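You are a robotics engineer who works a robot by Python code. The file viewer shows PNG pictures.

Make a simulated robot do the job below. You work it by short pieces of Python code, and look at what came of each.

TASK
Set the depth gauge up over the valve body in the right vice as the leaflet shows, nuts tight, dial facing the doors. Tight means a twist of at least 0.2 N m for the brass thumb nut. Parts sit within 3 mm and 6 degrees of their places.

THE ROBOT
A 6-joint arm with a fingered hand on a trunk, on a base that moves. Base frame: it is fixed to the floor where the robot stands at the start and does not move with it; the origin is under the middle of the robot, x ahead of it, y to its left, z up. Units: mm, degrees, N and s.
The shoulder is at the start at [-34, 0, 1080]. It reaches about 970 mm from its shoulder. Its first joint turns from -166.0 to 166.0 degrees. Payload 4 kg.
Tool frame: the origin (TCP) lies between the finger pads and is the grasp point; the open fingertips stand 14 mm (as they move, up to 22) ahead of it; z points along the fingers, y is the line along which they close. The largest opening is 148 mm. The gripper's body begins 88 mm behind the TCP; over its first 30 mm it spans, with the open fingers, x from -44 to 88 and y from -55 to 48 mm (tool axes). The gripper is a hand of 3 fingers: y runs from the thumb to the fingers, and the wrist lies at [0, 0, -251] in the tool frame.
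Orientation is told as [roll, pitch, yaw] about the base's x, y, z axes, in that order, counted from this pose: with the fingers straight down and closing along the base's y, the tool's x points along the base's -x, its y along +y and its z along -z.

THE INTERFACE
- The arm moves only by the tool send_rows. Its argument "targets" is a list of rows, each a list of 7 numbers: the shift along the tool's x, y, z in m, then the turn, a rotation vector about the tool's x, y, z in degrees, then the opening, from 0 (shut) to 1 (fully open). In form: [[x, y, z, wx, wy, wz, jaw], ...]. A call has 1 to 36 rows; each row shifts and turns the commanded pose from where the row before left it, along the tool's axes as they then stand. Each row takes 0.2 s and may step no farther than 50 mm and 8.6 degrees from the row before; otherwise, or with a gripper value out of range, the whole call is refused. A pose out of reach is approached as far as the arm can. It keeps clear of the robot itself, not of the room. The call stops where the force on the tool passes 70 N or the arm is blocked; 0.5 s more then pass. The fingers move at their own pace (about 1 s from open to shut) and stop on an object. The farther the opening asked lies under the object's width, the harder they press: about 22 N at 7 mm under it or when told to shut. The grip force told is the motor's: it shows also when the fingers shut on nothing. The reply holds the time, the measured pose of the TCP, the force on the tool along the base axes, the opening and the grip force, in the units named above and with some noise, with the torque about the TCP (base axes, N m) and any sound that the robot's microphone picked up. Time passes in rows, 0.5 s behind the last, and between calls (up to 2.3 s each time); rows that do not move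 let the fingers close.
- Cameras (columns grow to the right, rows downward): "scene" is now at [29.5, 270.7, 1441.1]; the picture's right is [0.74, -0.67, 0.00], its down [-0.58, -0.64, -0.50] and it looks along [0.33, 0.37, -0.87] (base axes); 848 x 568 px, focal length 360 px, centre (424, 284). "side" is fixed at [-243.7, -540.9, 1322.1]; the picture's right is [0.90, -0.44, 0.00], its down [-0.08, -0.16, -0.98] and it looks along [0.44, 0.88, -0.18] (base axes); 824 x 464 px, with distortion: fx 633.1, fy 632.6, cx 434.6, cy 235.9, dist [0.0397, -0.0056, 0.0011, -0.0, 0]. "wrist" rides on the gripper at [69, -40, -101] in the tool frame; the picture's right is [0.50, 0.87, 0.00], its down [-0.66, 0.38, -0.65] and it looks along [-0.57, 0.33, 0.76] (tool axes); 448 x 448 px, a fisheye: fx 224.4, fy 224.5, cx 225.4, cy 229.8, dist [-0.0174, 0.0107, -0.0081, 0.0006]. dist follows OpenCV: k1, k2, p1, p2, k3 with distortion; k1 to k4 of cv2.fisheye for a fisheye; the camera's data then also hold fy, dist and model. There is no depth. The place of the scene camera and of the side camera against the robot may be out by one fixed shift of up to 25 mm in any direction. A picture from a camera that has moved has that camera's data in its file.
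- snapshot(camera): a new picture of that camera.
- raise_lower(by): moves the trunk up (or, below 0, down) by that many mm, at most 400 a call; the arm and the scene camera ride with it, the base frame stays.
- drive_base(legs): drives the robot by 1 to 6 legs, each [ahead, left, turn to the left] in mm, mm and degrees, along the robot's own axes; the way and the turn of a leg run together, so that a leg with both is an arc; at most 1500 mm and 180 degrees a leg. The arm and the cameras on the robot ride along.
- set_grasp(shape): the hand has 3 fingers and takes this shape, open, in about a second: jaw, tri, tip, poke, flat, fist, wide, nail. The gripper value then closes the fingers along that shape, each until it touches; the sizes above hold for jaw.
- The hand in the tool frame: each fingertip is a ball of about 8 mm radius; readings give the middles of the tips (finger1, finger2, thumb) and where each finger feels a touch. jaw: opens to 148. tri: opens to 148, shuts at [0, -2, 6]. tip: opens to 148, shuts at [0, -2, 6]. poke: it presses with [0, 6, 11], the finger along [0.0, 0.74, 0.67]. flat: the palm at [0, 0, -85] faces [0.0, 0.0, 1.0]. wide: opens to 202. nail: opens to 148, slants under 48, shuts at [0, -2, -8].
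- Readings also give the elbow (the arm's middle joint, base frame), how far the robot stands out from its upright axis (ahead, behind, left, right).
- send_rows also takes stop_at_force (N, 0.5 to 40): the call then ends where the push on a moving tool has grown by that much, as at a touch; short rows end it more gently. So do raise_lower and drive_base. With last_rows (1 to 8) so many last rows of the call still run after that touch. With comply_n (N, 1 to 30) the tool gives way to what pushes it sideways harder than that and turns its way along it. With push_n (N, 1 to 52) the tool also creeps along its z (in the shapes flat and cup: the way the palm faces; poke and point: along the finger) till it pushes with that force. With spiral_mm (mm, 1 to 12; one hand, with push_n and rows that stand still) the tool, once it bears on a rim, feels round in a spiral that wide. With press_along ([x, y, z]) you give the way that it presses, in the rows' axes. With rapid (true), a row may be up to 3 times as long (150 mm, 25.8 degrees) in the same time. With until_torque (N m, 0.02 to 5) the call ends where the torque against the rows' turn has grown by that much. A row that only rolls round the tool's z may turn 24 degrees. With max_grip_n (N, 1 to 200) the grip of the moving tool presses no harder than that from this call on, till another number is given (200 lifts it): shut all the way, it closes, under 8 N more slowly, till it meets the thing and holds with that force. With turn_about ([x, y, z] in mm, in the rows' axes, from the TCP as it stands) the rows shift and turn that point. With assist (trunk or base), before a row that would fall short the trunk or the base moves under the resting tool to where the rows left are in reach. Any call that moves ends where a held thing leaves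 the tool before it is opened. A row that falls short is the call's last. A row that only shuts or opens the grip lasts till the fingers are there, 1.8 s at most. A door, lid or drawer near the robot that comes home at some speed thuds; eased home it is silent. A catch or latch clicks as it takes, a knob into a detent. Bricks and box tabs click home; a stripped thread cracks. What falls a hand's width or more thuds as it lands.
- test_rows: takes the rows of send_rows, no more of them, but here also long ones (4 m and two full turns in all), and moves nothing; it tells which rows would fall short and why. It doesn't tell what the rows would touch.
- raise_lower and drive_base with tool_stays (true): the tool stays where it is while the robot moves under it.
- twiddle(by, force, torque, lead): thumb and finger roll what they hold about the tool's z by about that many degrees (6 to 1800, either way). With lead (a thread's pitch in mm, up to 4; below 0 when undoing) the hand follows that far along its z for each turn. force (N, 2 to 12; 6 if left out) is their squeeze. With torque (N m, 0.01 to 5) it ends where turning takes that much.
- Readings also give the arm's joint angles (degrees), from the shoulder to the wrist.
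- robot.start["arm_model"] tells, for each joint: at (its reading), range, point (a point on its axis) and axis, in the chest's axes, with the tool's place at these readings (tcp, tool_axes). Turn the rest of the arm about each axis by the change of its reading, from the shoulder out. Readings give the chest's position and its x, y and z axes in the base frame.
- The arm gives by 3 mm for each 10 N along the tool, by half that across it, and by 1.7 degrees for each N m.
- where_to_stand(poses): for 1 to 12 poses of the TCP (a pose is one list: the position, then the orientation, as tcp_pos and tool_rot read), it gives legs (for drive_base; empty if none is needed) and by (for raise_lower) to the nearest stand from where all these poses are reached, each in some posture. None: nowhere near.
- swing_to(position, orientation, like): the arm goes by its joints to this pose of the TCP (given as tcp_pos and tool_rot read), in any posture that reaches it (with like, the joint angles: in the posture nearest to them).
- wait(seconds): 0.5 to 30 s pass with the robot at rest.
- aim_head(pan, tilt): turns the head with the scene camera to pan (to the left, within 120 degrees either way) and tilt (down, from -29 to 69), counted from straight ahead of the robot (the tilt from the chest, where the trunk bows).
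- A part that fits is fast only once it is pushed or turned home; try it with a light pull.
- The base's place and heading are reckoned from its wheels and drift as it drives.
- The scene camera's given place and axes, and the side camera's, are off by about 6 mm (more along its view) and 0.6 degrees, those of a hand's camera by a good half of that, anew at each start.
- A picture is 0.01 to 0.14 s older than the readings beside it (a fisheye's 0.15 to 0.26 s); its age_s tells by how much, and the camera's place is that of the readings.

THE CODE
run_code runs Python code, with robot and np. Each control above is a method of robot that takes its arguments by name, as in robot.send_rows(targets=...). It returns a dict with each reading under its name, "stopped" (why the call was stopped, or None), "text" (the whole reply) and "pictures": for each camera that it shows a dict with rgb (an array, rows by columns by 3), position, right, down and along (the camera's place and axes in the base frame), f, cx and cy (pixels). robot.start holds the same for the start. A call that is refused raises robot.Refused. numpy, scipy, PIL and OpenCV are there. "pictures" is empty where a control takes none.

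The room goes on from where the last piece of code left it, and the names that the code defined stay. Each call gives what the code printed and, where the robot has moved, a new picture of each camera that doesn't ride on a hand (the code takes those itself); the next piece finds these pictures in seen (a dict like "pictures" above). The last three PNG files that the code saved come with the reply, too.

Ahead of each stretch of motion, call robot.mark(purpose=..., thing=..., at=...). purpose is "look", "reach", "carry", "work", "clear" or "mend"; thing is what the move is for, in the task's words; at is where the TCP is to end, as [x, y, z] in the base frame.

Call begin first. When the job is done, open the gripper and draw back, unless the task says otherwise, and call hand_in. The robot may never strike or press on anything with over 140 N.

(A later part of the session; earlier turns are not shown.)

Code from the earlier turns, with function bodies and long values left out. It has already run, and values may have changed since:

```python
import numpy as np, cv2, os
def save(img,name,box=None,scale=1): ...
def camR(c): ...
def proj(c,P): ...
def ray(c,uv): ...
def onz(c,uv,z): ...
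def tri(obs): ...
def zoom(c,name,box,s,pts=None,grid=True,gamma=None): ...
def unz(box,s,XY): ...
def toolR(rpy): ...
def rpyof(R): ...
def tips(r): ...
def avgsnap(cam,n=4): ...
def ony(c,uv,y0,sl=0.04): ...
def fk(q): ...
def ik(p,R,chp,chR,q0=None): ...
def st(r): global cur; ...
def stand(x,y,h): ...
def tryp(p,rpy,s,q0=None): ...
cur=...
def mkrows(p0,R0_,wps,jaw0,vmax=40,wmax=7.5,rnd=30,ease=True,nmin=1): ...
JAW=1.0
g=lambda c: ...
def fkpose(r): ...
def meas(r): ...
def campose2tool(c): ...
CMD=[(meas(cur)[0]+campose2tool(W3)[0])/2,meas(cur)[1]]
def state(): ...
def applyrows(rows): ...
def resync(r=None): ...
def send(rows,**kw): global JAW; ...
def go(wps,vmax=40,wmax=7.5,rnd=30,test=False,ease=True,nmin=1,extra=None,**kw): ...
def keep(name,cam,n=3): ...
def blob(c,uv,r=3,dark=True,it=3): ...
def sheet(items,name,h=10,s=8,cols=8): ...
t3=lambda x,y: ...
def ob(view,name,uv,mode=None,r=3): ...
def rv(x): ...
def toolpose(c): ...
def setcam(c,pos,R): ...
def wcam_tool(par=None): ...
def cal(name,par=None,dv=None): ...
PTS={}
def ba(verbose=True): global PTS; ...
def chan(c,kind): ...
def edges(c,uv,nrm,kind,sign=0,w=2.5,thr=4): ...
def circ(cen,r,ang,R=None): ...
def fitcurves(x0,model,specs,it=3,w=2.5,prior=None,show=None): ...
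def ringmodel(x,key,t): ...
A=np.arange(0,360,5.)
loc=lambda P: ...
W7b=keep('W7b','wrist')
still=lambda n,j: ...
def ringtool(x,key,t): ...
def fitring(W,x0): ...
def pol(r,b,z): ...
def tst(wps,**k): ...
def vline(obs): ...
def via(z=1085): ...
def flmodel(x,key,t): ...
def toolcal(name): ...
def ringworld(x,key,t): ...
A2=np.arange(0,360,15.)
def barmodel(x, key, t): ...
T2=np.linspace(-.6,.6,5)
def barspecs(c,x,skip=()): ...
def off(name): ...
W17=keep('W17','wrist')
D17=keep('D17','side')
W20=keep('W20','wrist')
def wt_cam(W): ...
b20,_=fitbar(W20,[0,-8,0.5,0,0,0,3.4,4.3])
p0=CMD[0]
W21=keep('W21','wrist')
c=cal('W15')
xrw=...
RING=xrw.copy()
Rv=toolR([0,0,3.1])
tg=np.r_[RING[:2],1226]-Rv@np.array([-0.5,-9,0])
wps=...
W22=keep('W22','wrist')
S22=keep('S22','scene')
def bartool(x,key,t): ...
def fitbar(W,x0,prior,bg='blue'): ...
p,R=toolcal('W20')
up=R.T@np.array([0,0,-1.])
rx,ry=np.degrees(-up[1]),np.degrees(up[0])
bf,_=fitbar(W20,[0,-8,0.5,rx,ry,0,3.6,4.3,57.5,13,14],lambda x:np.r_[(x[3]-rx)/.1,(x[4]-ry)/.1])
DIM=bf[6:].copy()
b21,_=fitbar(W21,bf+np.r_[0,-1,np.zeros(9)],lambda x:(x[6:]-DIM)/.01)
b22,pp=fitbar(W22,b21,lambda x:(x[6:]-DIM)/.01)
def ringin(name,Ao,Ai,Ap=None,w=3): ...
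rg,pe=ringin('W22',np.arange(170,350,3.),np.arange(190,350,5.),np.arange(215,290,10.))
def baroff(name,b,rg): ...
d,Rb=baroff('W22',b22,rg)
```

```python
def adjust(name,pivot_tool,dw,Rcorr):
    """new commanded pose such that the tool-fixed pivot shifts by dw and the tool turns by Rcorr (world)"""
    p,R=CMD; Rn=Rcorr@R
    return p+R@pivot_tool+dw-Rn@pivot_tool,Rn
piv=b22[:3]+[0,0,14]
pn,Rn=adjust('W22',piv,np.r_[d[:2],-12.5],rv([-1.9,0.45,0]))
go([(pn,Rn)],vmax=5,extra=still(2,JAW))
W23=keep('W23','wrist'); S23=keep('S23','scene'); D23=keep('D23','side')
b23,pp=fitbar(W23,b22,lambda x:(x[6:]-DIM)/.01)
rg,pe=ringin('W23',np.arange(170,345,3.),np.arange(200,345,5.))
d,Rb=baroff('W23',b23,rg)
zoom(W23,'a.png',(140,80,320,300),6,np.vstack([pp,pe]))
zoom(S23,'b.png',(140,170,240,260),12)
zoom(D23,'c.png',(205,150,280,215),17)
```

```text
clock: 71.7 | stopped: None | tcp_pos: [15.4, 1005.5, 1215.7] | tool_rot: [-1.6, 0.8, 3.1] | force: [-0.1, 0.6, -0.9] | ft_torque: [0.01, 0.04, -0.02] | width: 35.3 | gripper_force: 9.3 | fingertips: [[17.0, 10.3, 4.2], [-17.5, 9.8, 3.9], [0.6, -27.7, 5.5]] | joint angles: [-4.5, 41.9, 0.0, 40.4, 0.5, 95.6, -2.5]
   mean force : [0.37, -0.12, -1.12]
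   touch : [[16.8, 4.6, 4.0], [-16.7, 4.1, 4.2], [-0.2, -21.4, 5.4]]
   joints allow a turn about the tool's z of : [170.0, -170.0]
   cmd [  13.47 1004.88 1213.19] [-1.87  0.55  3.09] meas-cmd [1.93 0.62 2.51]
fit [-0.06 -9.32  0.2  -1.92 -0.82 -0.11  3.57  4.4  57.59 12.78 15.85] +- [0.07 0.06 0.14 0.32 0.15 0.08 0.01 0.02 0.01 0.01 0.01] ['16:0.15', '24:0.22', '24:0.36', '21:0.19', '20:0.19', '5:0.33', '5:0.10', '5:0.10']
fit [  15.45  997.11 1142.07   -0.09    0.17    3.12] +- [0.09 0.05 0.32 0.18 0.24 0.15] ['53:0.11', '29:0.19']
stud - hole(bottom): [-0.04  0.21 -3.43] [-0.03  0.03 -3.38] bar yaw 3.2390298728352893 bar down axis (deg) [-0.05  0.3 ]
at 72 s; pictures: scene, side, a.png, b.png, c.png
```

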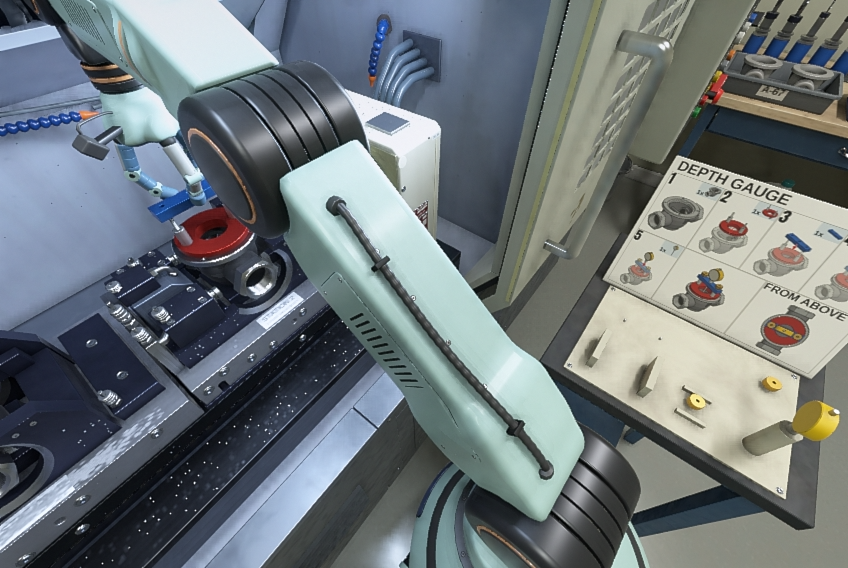

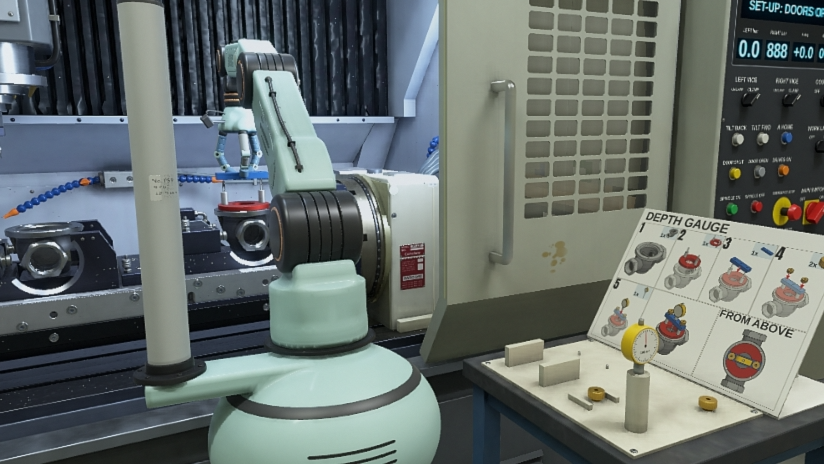

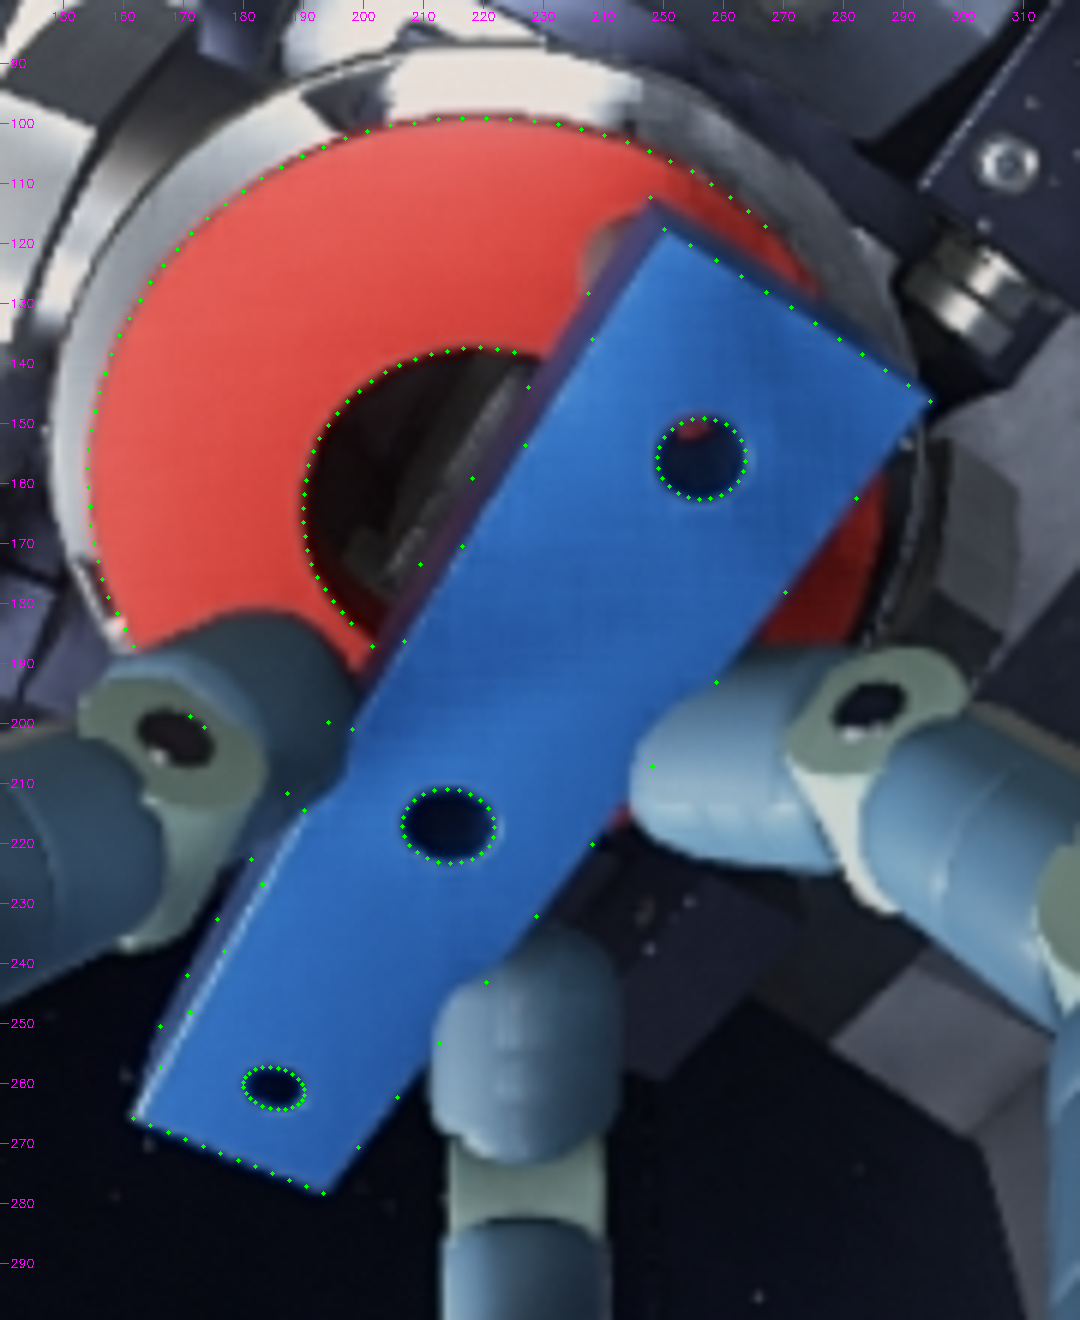

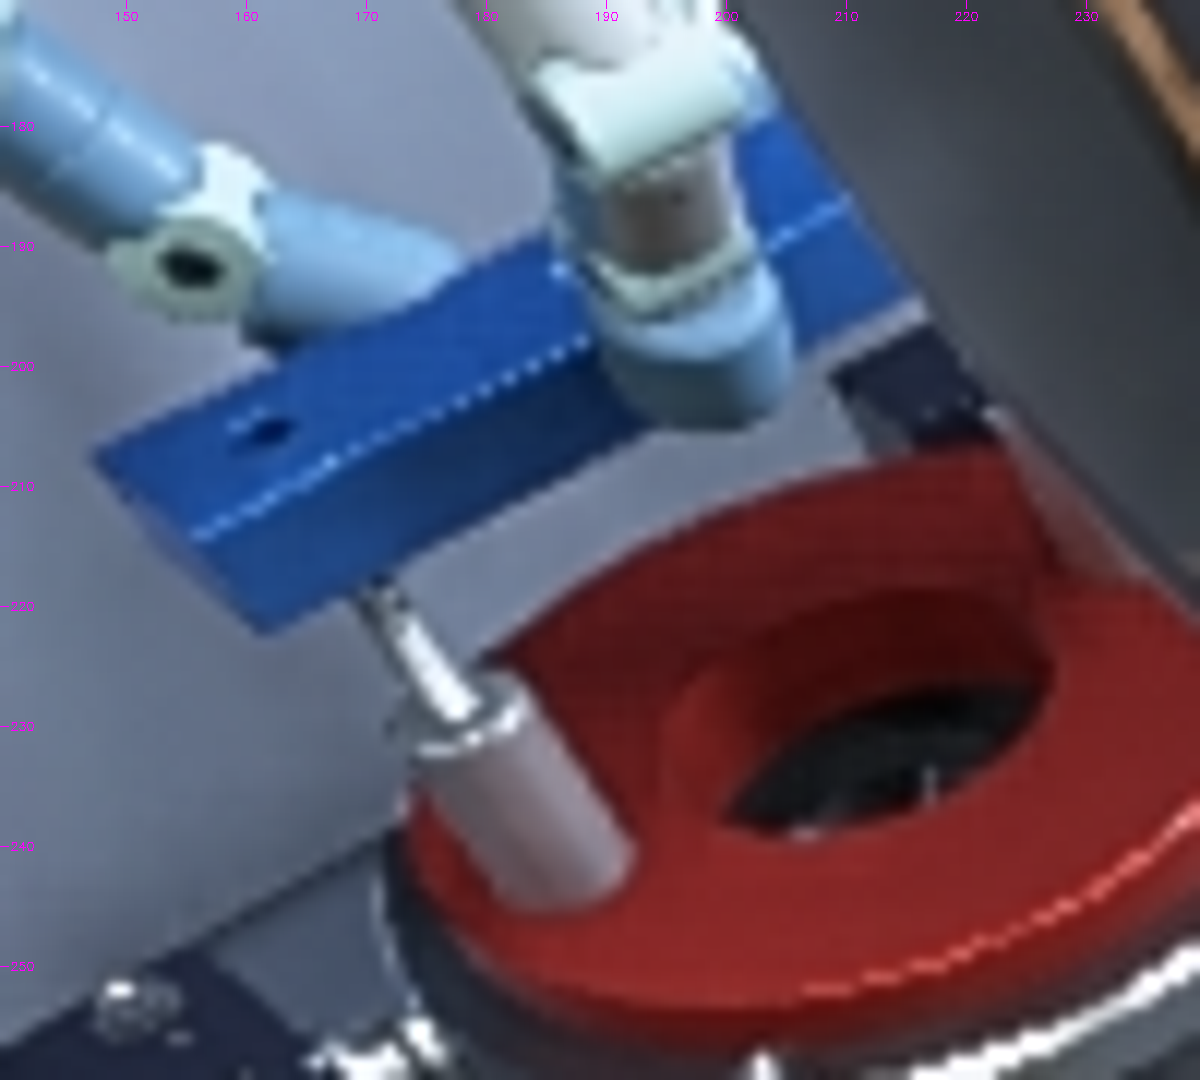

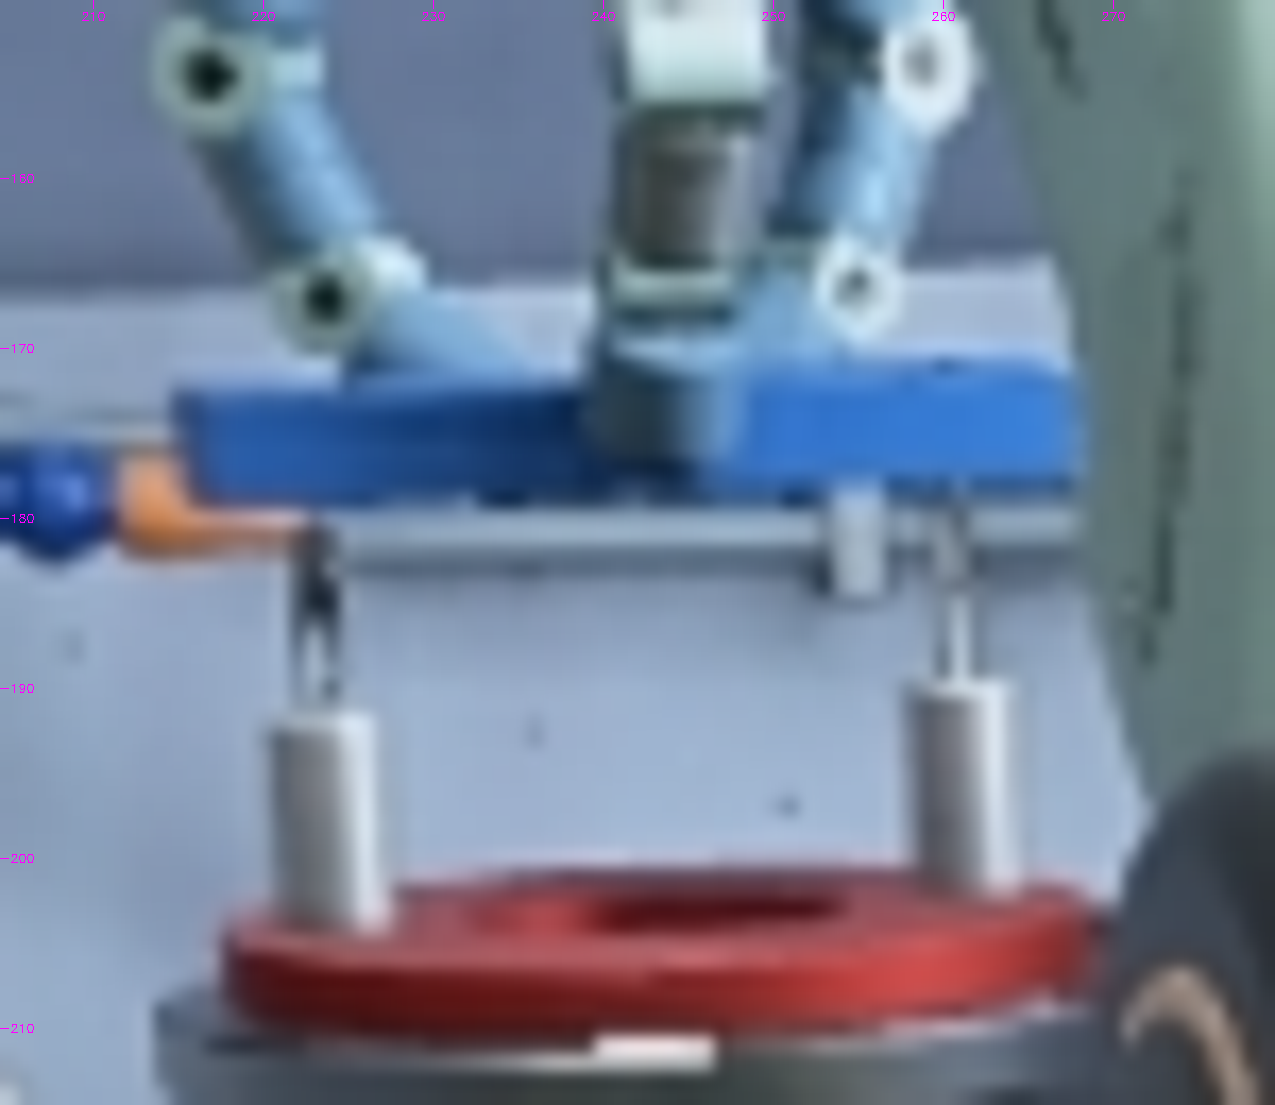

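```python
p0=CMD[0].copy()
rows=mkrows(p0,CMD[1],[(p0+[0,0.1,-8],CMD[1],JAW)],JAW,vmax=1.5,ease=False)+mkrows(p0+[0,0.1,-8],CMD[1],[(p0+[0,0.1,-33],CMD[1],JAW)],JAW,vmax=3,ease=False)
send(rows,stop_at_force=3.5)
W24=keep('W24','wrist'); S24=keep('S24','scene'); D24=keep('D24','side')
b24,pp=fitbar(W24,b23,lambda x:(x[6:]-DIM)/.01)
zoom(W24,'a.png',(140,80,320,300),6)
zoom(D24,'c.png',(205,150,280,215),17)
```

```text
clock: 75.3 | stopped: stopped in row 15: the force on the tool changed by as much as was asked; the commanded pose now lies on the row's line, as far along as the tool got | tcp_pos: [13.1, 1004.4, 1186.4] | tool_rot: [-1.7, 0.8, 3.1] | force: [0.6, -0.7, -1.1] | ft_torque: [-0.02, 0.0, 0.02] | width: 33.5 | gripper_force: 9.6 | fingertips: [[13.7, 11.0, 2.7], [-13.3, 10.9, 3.6], [0.0, -26.3, 6.0]] | joint angles: [-4.6, 40.7, 0.0, 47.3, 0.5, 89.9, -2.5]
   touch : [[13.0, 4.9, 3.8], [-12.4, 4.9, 3.0], [0.0, -20.8, 5.3]]
   joints allow a turn about the tool's z of : [170.0, -170.0]
   stopped in row 15 : the force on the tool changed by as much as was asked; the commanded pose now lies on the row's line, as far along as the tool got
   resynced [  13.07 1005.07 1186.29]
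fit [-0.22 -8.52 -0.22 -3.06 -1.07  0.21  3.58  4.4  57.59 12.78 15.85] +- [0.08 0.05 0.15 0.28 0.16 0.07 0.01 0.02 0.01 0.02 0.01] ['14:0.65', '24:0.23', '18:0.27', '21:0.10', '20:0.20', '5:0.31', '5:0.09', '8:0.12']
at 75 s; pictures: scene, side, a.png, c.png
```

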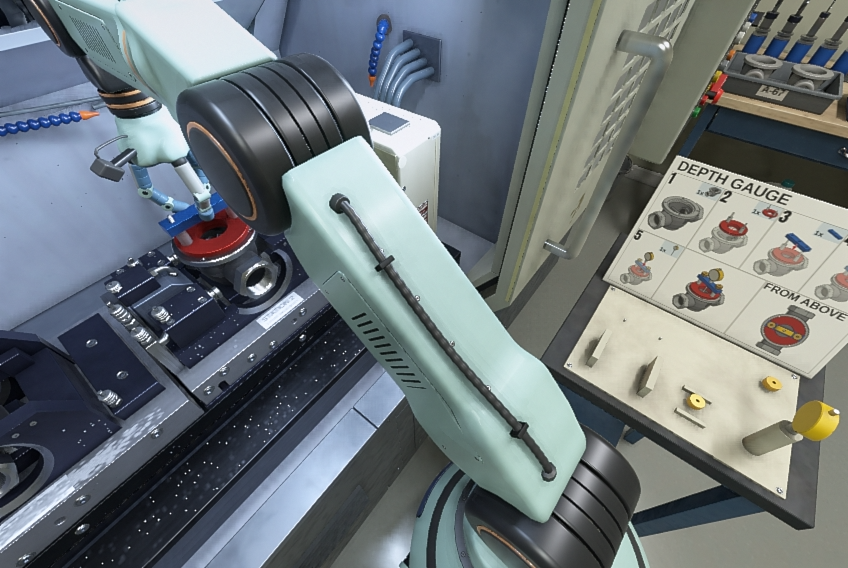

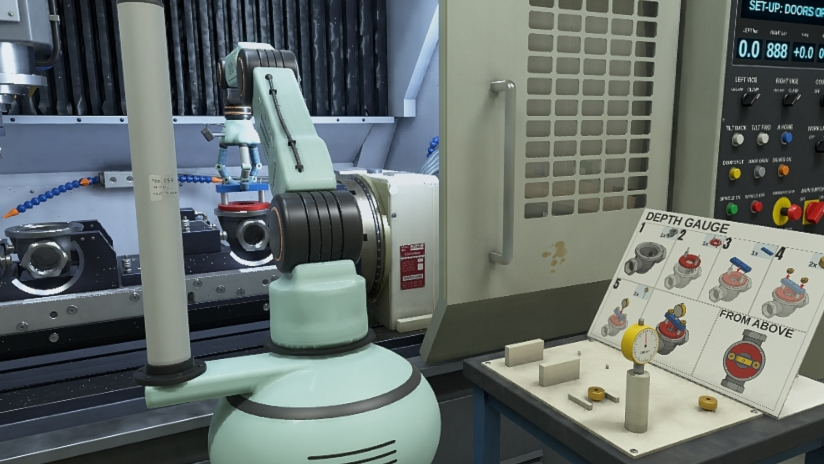

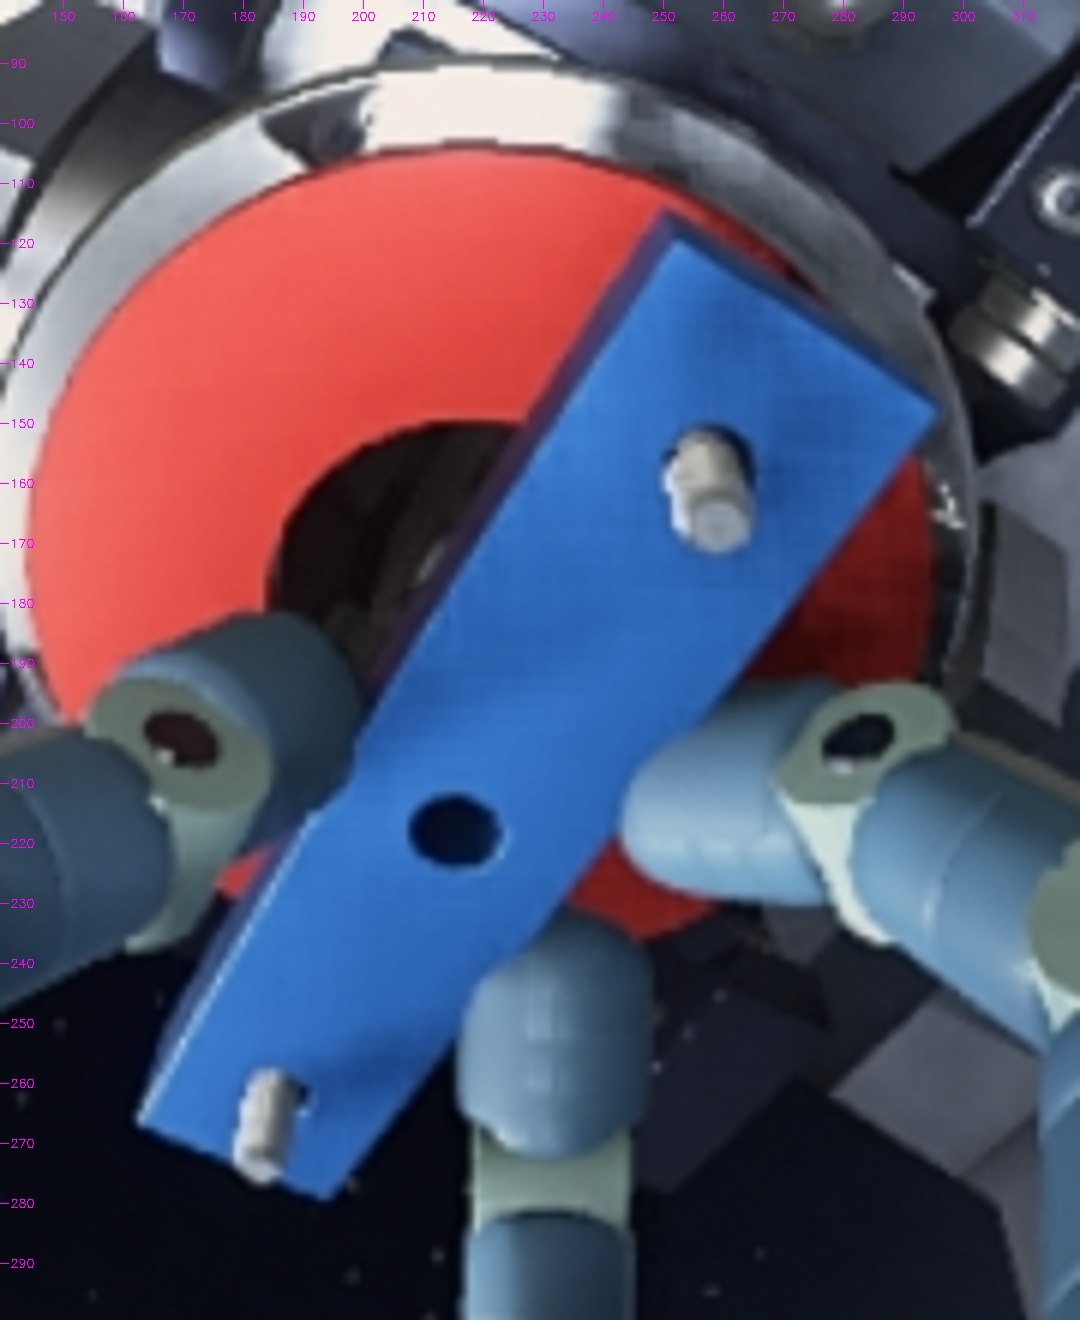

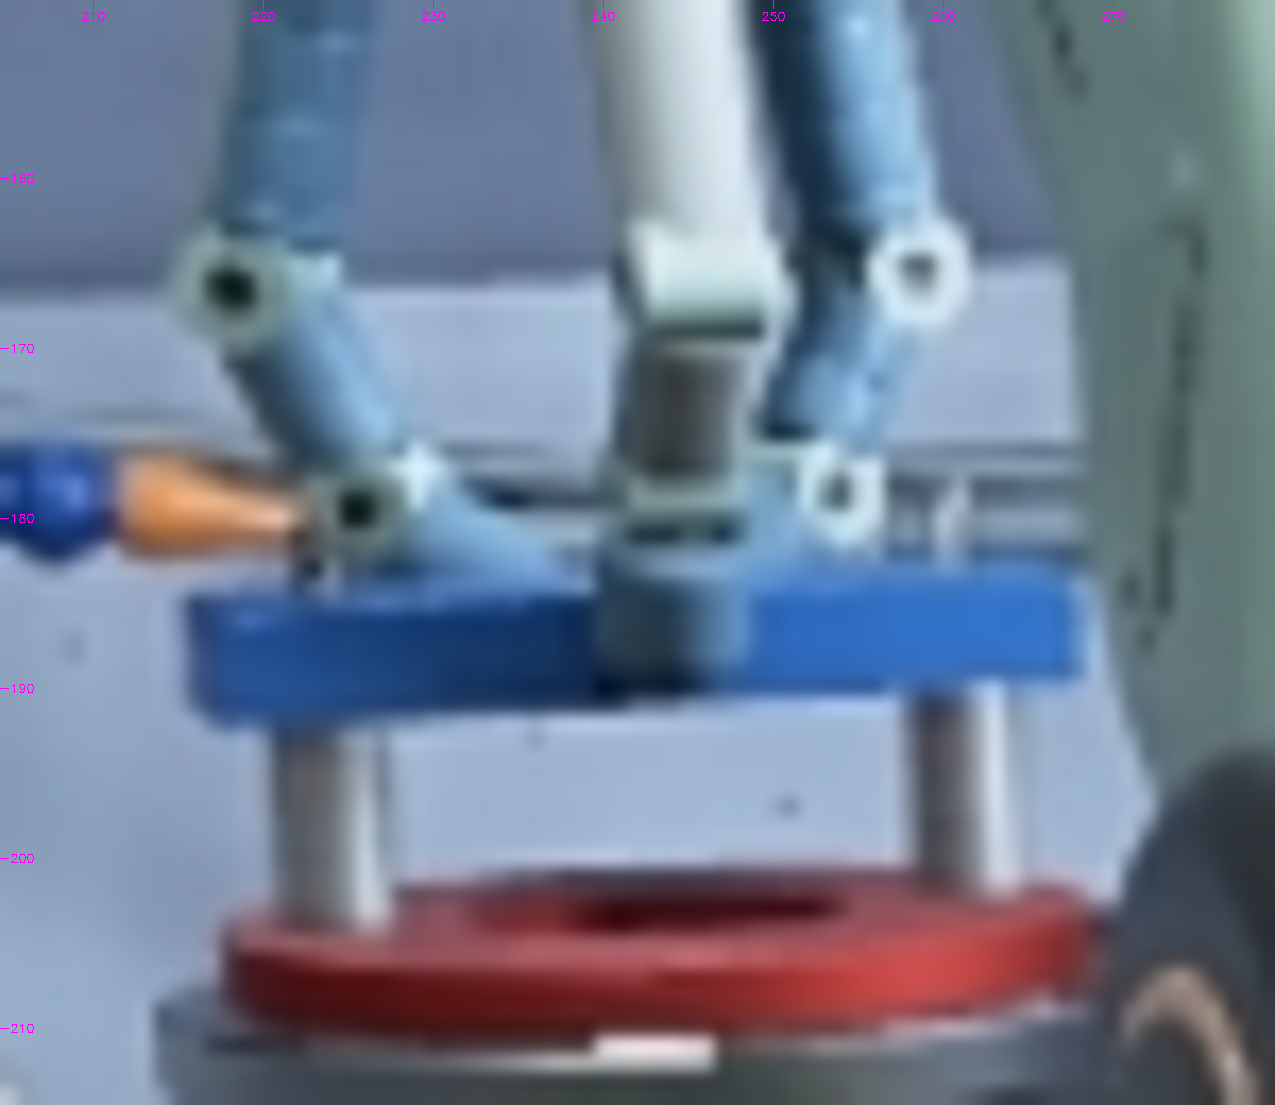

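```python
robot.mark(purpose='clear',thing='blue bridge',at=[16,985,1232])
r=st(robot.set_grasp(shape='tip')); JAW=1.0; print(r['shape'])
go([([14,1003,1215],[0,0,3.1],1.0),([16,985,1232],[0,0,3.1],0.85)],vmax=22,rnd=12,extra=still(2,0.85))
W25=keep('W25','wrist'); S25=keep('S25','scene'); D25=keep('D25','side')
c=cal('W25')
zoom(W25,'a.png',(140,60,330,260),6.5,np.vstack([proj(c,ringworld(RING,k,A if k in'oi' else A2)) for k in('o','tL','tR')]))
zoom(S25,'b.png',(140,170,270,280),9)
zoom(W7b,'c.png',(35,50,135,160),11)
```

```text
clock: 76.2 | stopped: None | tcp_pos: [13.1, 1004.6, 1186.8] | tool_rot: [-1.6, 0.8, 3.1] | force: [0.5, 0.3, -0.6] | ft_torque: [-0.01, -0.01, 0.02] | width: 138.7 | gripper_force: 0.0 | fingertips: [[67.9, 38.9, 6.9], [-69.6, 39.1, 6.8], [0.0, -80.2, 7.2]] | joint angles: [-4.6, 40.8, 0.0, 47.2, 0.5, 90.0, -2.5]
tip
clock: 77.9 | stopped: None | tcp_pos: [16.0, 985.6, 1233.1] | tool_rot: [-0.1, 0.3, 3.1] | force: [-0.7, 0.3, 0.4] | ft_torque: [-0.01, 0.02, -0.02] | width: 125.9 | gripper_force: 0.0 | fingertips: [[58.2, 33.5, 7.0], [-58.5, 34.2, 7.1], [0.3, -70.4, 7.2]] | joint angles: [-4.6, 35.2, 0.0, 49.5, 0.0, 91.8, -2.5]
   mean force : [-0.37, -0.2, -0.12]
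   joints allow a turn about the tool's z of : [170.0, -170.0]
   cmd [  16.  985. 1232.] [0.  0.  3.1] meas-cmd [0.  0.6 1.1]
at 78 s; pictures: scene, side, a.png, b.png, c.png
```

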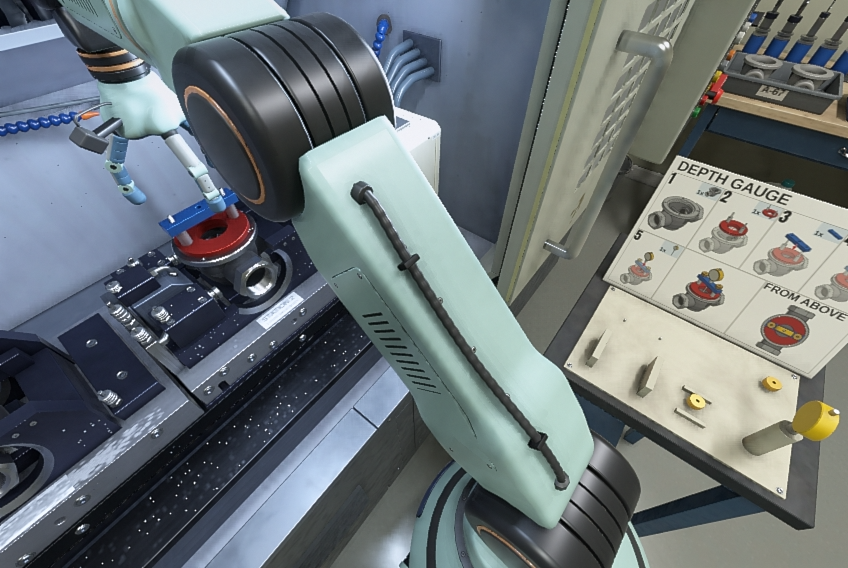

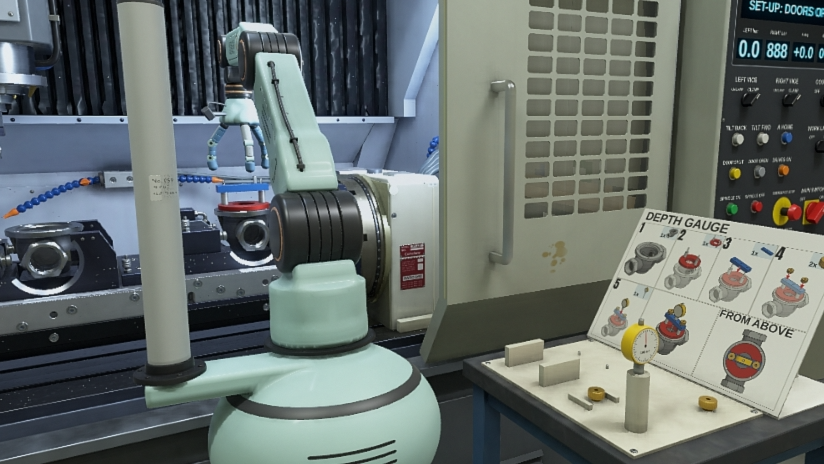

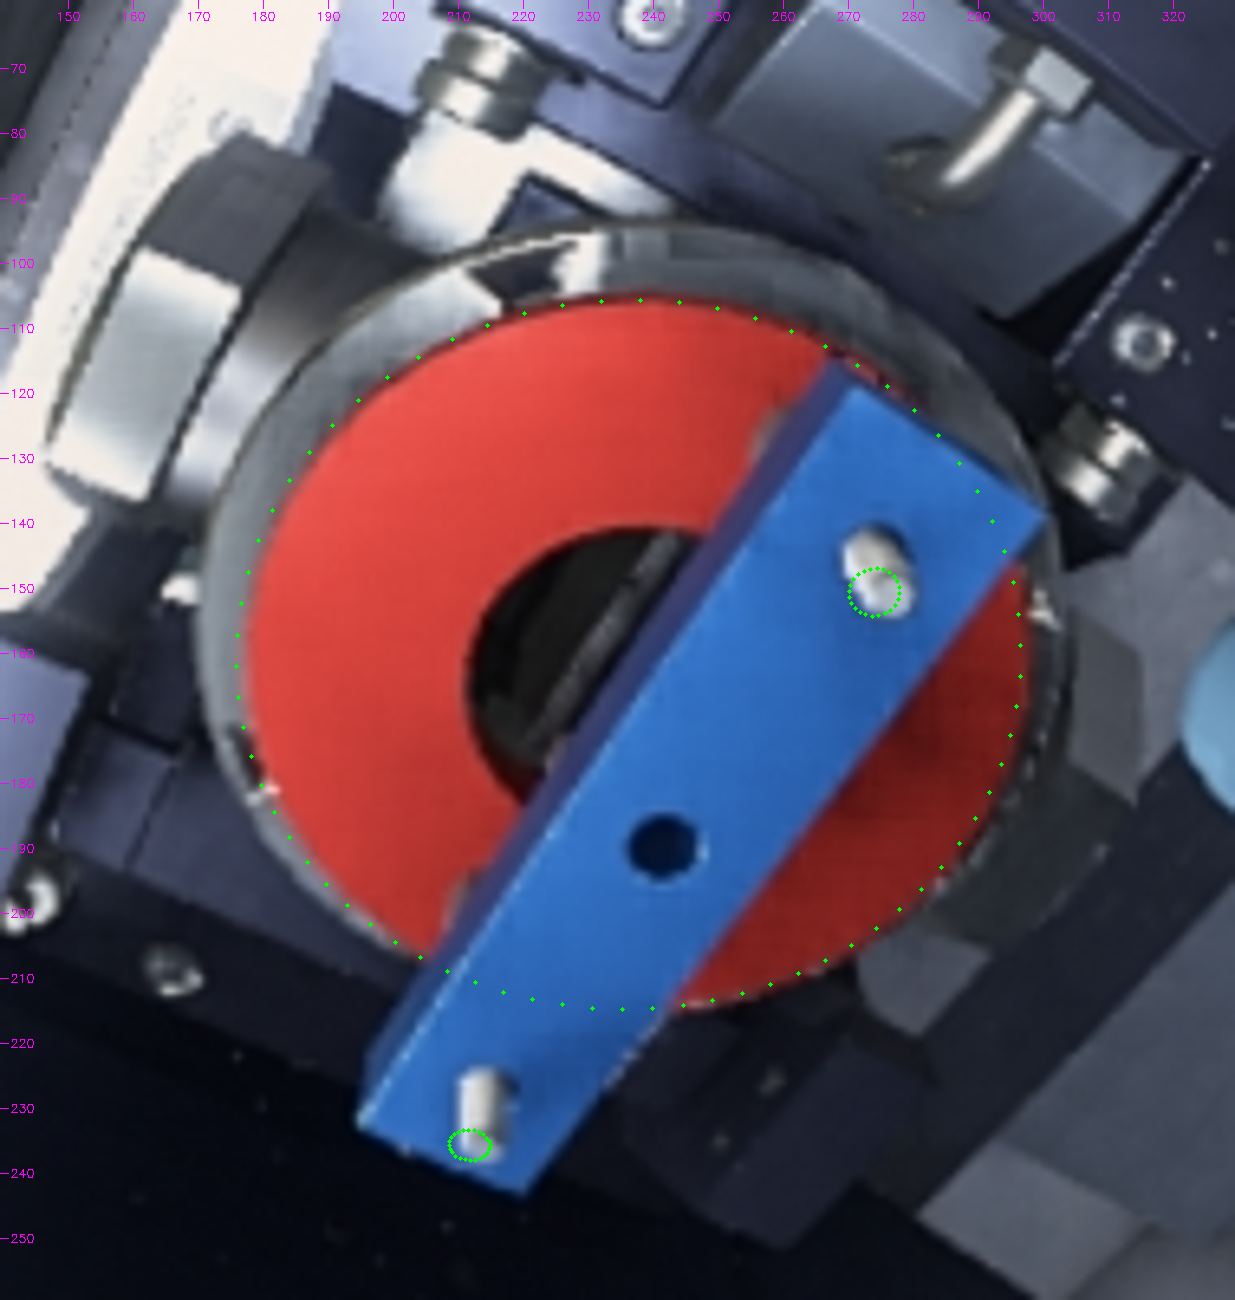

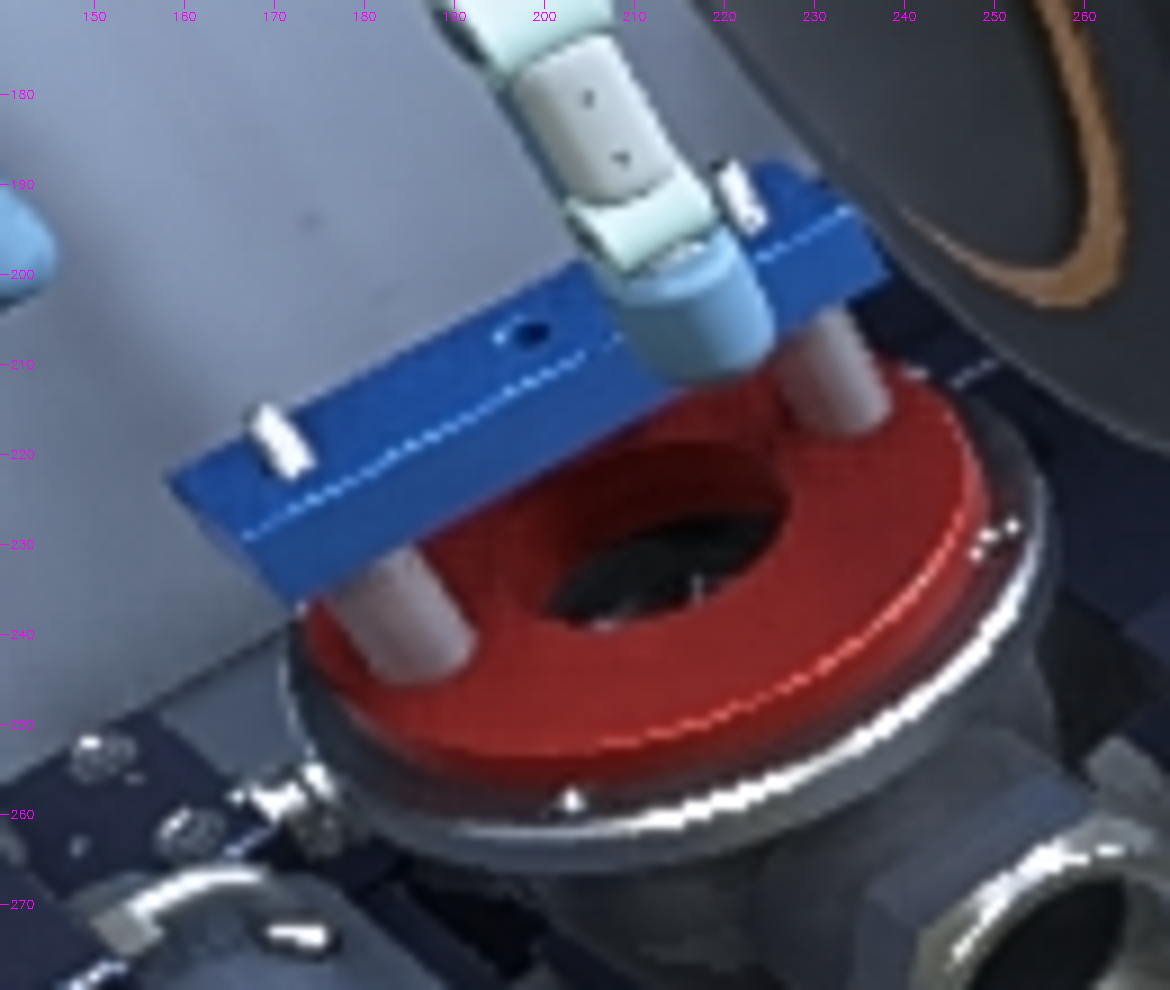

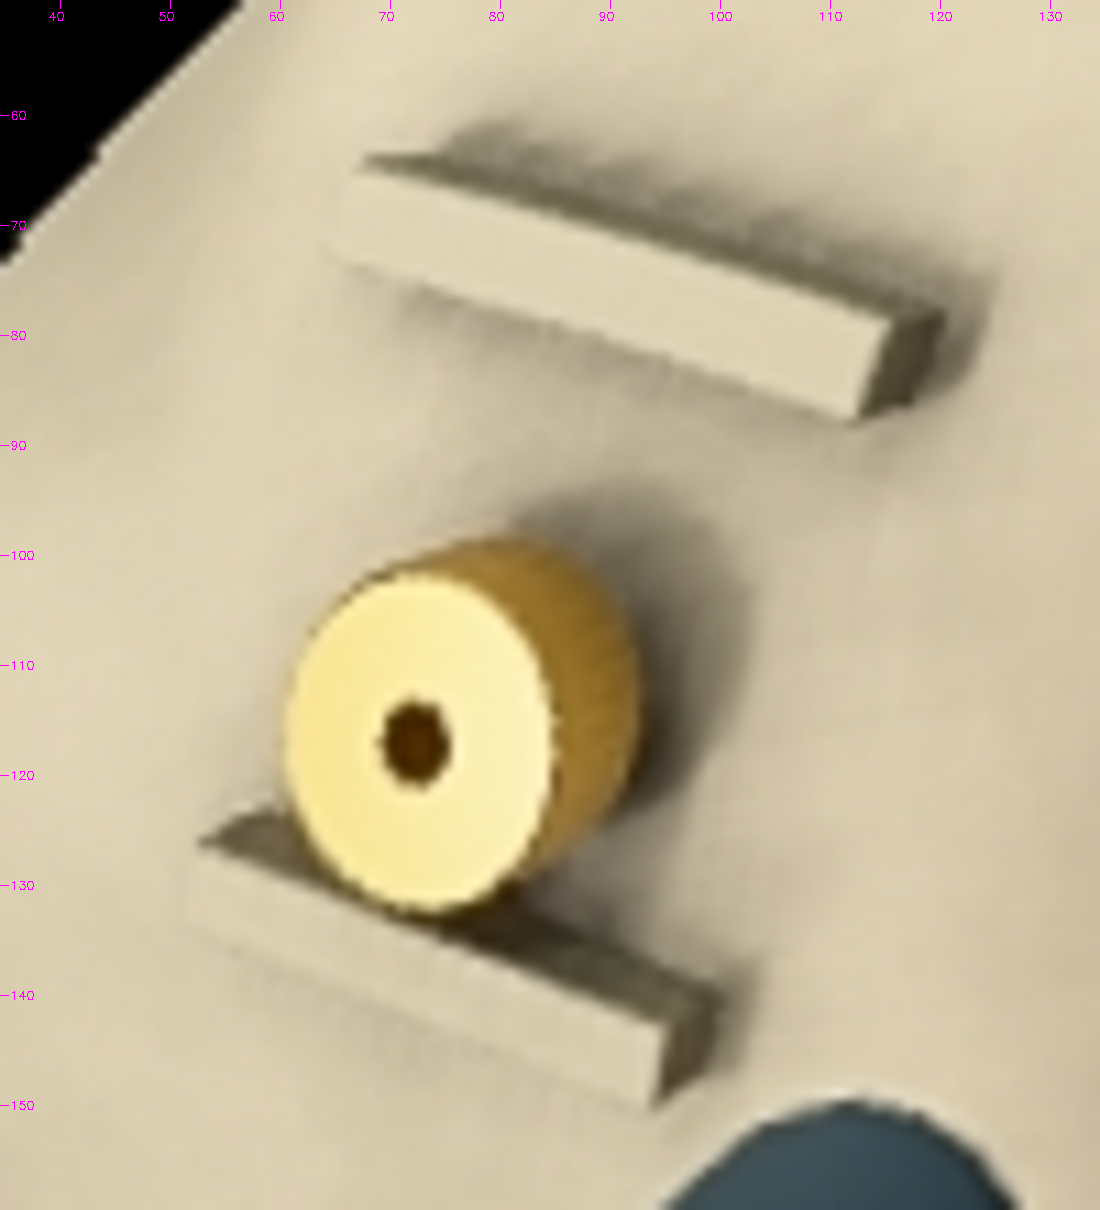

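```python
c=cal('W7b')
PL=888.8
for top,bot in(((95.7,142.8),(100.3,140)),((115.7,78.7),(120.3,78))):
    b=onz(c,bot,PL); zs=np.arange(890,903,.25); e=[np.linalg.norm(proj(c,[[b[0],b[1],z]])[0]-top) for z in zs]; print('rail',b,zs[np.argmin(e)],min(e))
for uv in[(52.7,126),(95.7,142.8),(94,150.3),(67.5,64.3),(115.7,78.7),(112.3,87.8)]: print(onz(c,uv,896.8))
def nutmodel(x,key,t):
    r,dz={'t':(x[3],0),'b':(x[3],x[4]),'h':(x[5],0)}[key]; return circ(x[:3]-[0,0,dz],r,t)
def nutspecs(c,P,kind='yel'):
    b=np.degrees(np.arctan2(P[1]-c['position'][1],P[0]-c['position'][0])); AA=np.arange(0,360,10.)
    far=AA[np.abs((AA-b+180)%360-180)<80]; near=AA[np.abs((AA-b)%360-180)<70]
    return [(c,'t',far,kind,0),(c,'b',near,kind,0),(c,'h',A2,'r',0),(c,'t',near,'r',0)]
sp=[]
for v in('W5','W6','W7b','W8'): sp+=nutspecs(cal(v),PTS['nA'])
xn,_=fitcurves([*PTS['nA'],13,11,3],nutmodel,sp,it=4,w=2.5)
zoom(D17,'a.png',(690,385,725,418),30,np.vstack([proj(cal('D17'),nutmodel(np.r_[PTS['nB'],xn[3:]],k,A2)) for k in 'tb']+[proj(cal('D17'),circ([*PTS['nB'][:2],PL],8,A2))]))
zoom(W17,'b.png',(185,305,225,345),25,gamma=0.8)
print(PTS['nA'],PTS['nB'])
```

```text
rail [448.69 239.29 888.8 ] 896.5 0.5160213630825897
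rail [393.02 236.05 888.8 ] 896.75 0.20588112241777115
[451.4  190.24 896.8 ]
[448.26 239.03 896.8 ]
[455.5  239.48 896.8 ]
[395.46 187.84 896.8 ]
[392.86 236.02 896.8 ]
[400.24 236.43 896.8 ]
fit [432.41 213.19 903.12  12.76  11.79   3.  ] +- [0.1  0.11 0.19 0.05 0.15 0.05] ['16:0.41', '14:0.60', '24:0.20', '14:0.15', '7:1.08', '14:0.20', '24:0.20', '14:0.10', '16:0.28', '14:0.11', '24:0.20', '14:0.10', '16:0.42', '14:0.45', '24:0.55', '14:0.60']
[432.34 213.56 903.45] [567.48 113.4  903.77]
at 78 s; pictures: a.png, b.png
```

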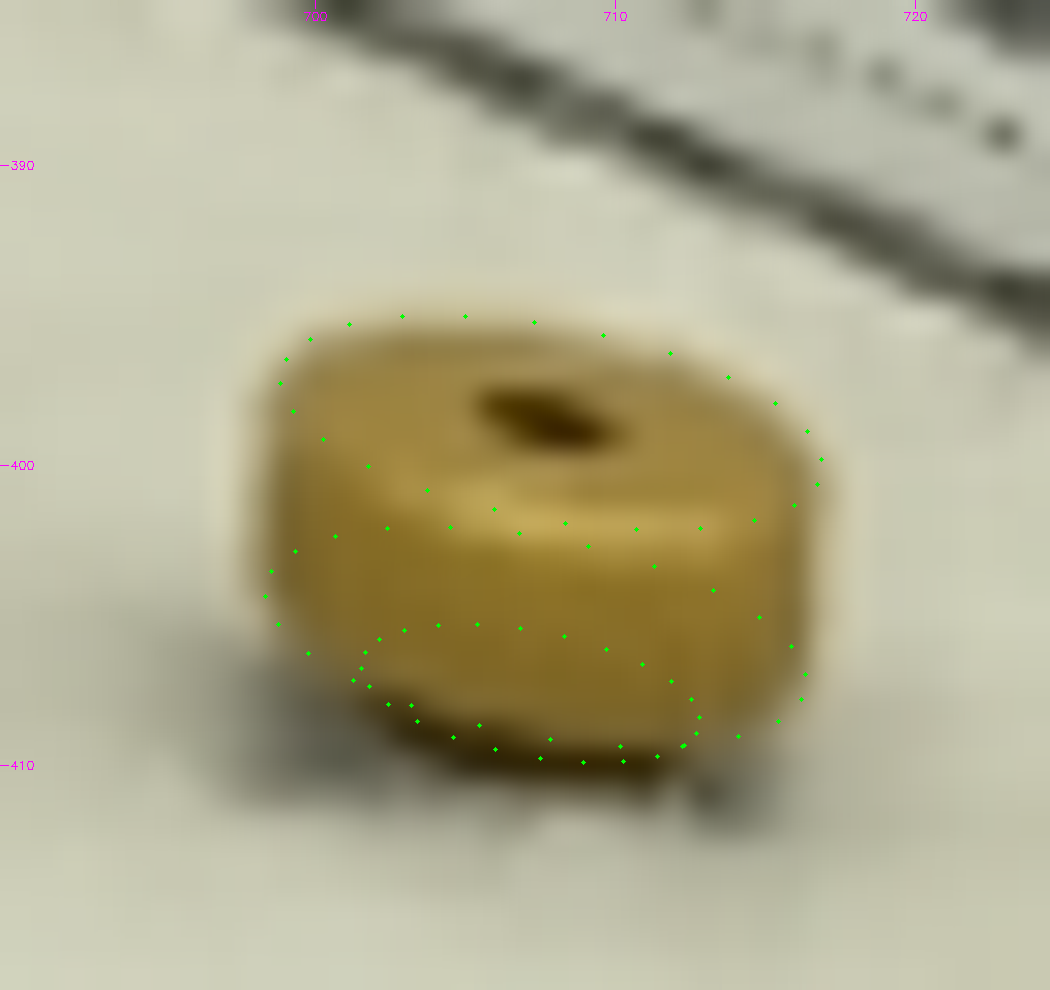

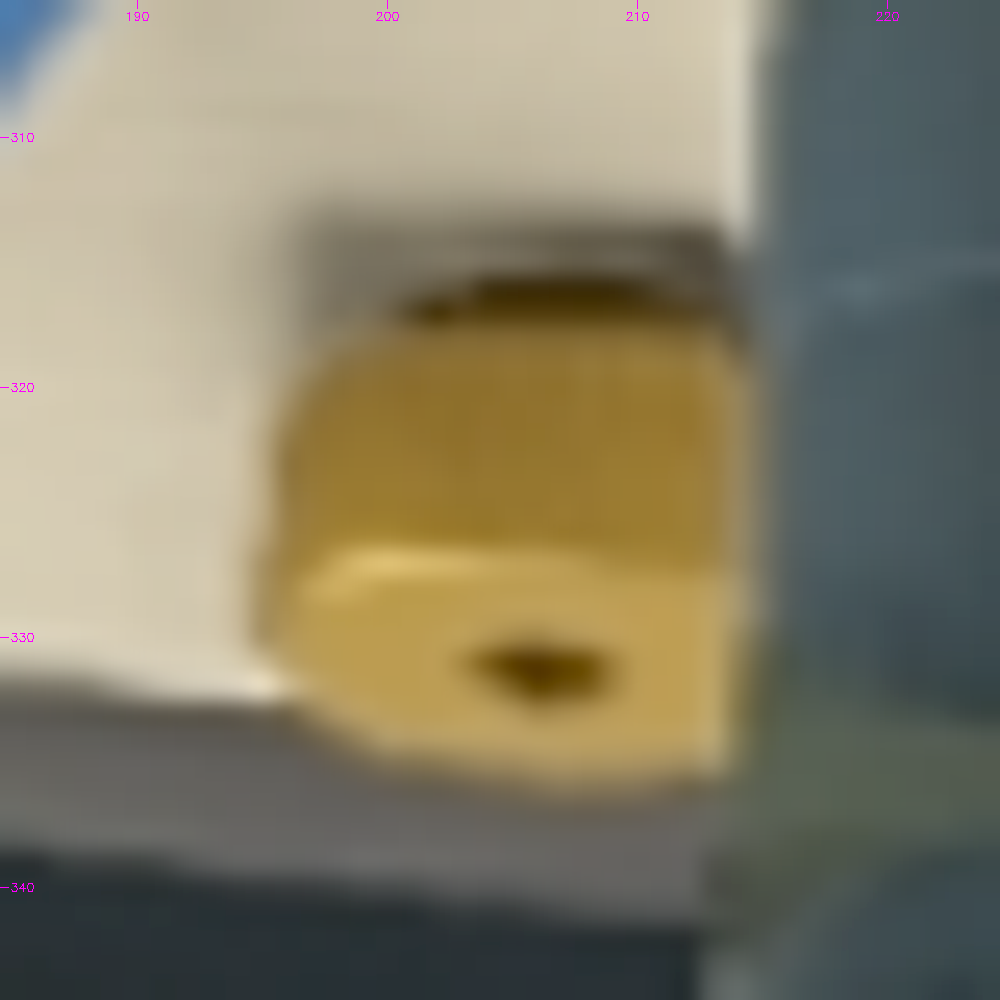

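```python
robot.mark(purpose='reach',thing='brass thumb nut',at=[432,213.4,906.5])
wps=[([30,900,1228],[0,0,0],0.7),(pol(370,80,1180),[0,0,-15],0.4),(pol(280,58,1105),[0,0,-30],0.25),(pol(255,32,1085),[0,0,-45],0.21),(pol(290,10,1075),[0,0,-60]),([405,275,1010],[0,0,-82]),([430,216,945],[0,0,-87])]
print(tst(wps,vmax=45))
go(wps,vmax=45,rnd=70,extra=still(2,0.21))
W26=keep('W26','wrist'); D26=keep('D26','side')
c=cal('W26'); ft=np.array(cur['fingertips']); print(np.hypot(ft[:,0],ft[:,1]))
zoom(W26,'a.png',(110,90,350,300),5.5,np.vstack([proj(c,[PTS[k] for k in('nA','nB')]),proj(wcam_tool(),ft)]))
```

```text
(23, 'every row is in reach')
clock: 83.9 | stopped: None | tcp_pos: [428.5, 216.7, 948.4] | tool_rot: [0.0, -0.1, -86.8] | force: [-0.3, -0.4, 0.4] | ft_torque: [0.01, 0.05, 0.01] | width: 31.5 | gripper_force: 0.1 | fingertips: [[19.5, 11.6, 5.9], [-20.4, 11.3, 5.8], [-0.5, -23.3, 5.9]] | joint angles: [107.7, 31.7, 0.0, 117.8, 6.8, 31.8, -30.7]
   mean force : [-0.08, -0.13, -0.28]
   joints allow a turn about the tool's z of : [200.0, -140.0]
   cmd [430. 216. 945.] [  0.   0. -87.] meas-cmd [-1.5  0.7  3.4]
[22.69 23.32 23.31]
at 84 s; pictures: scene, side, a.png
```

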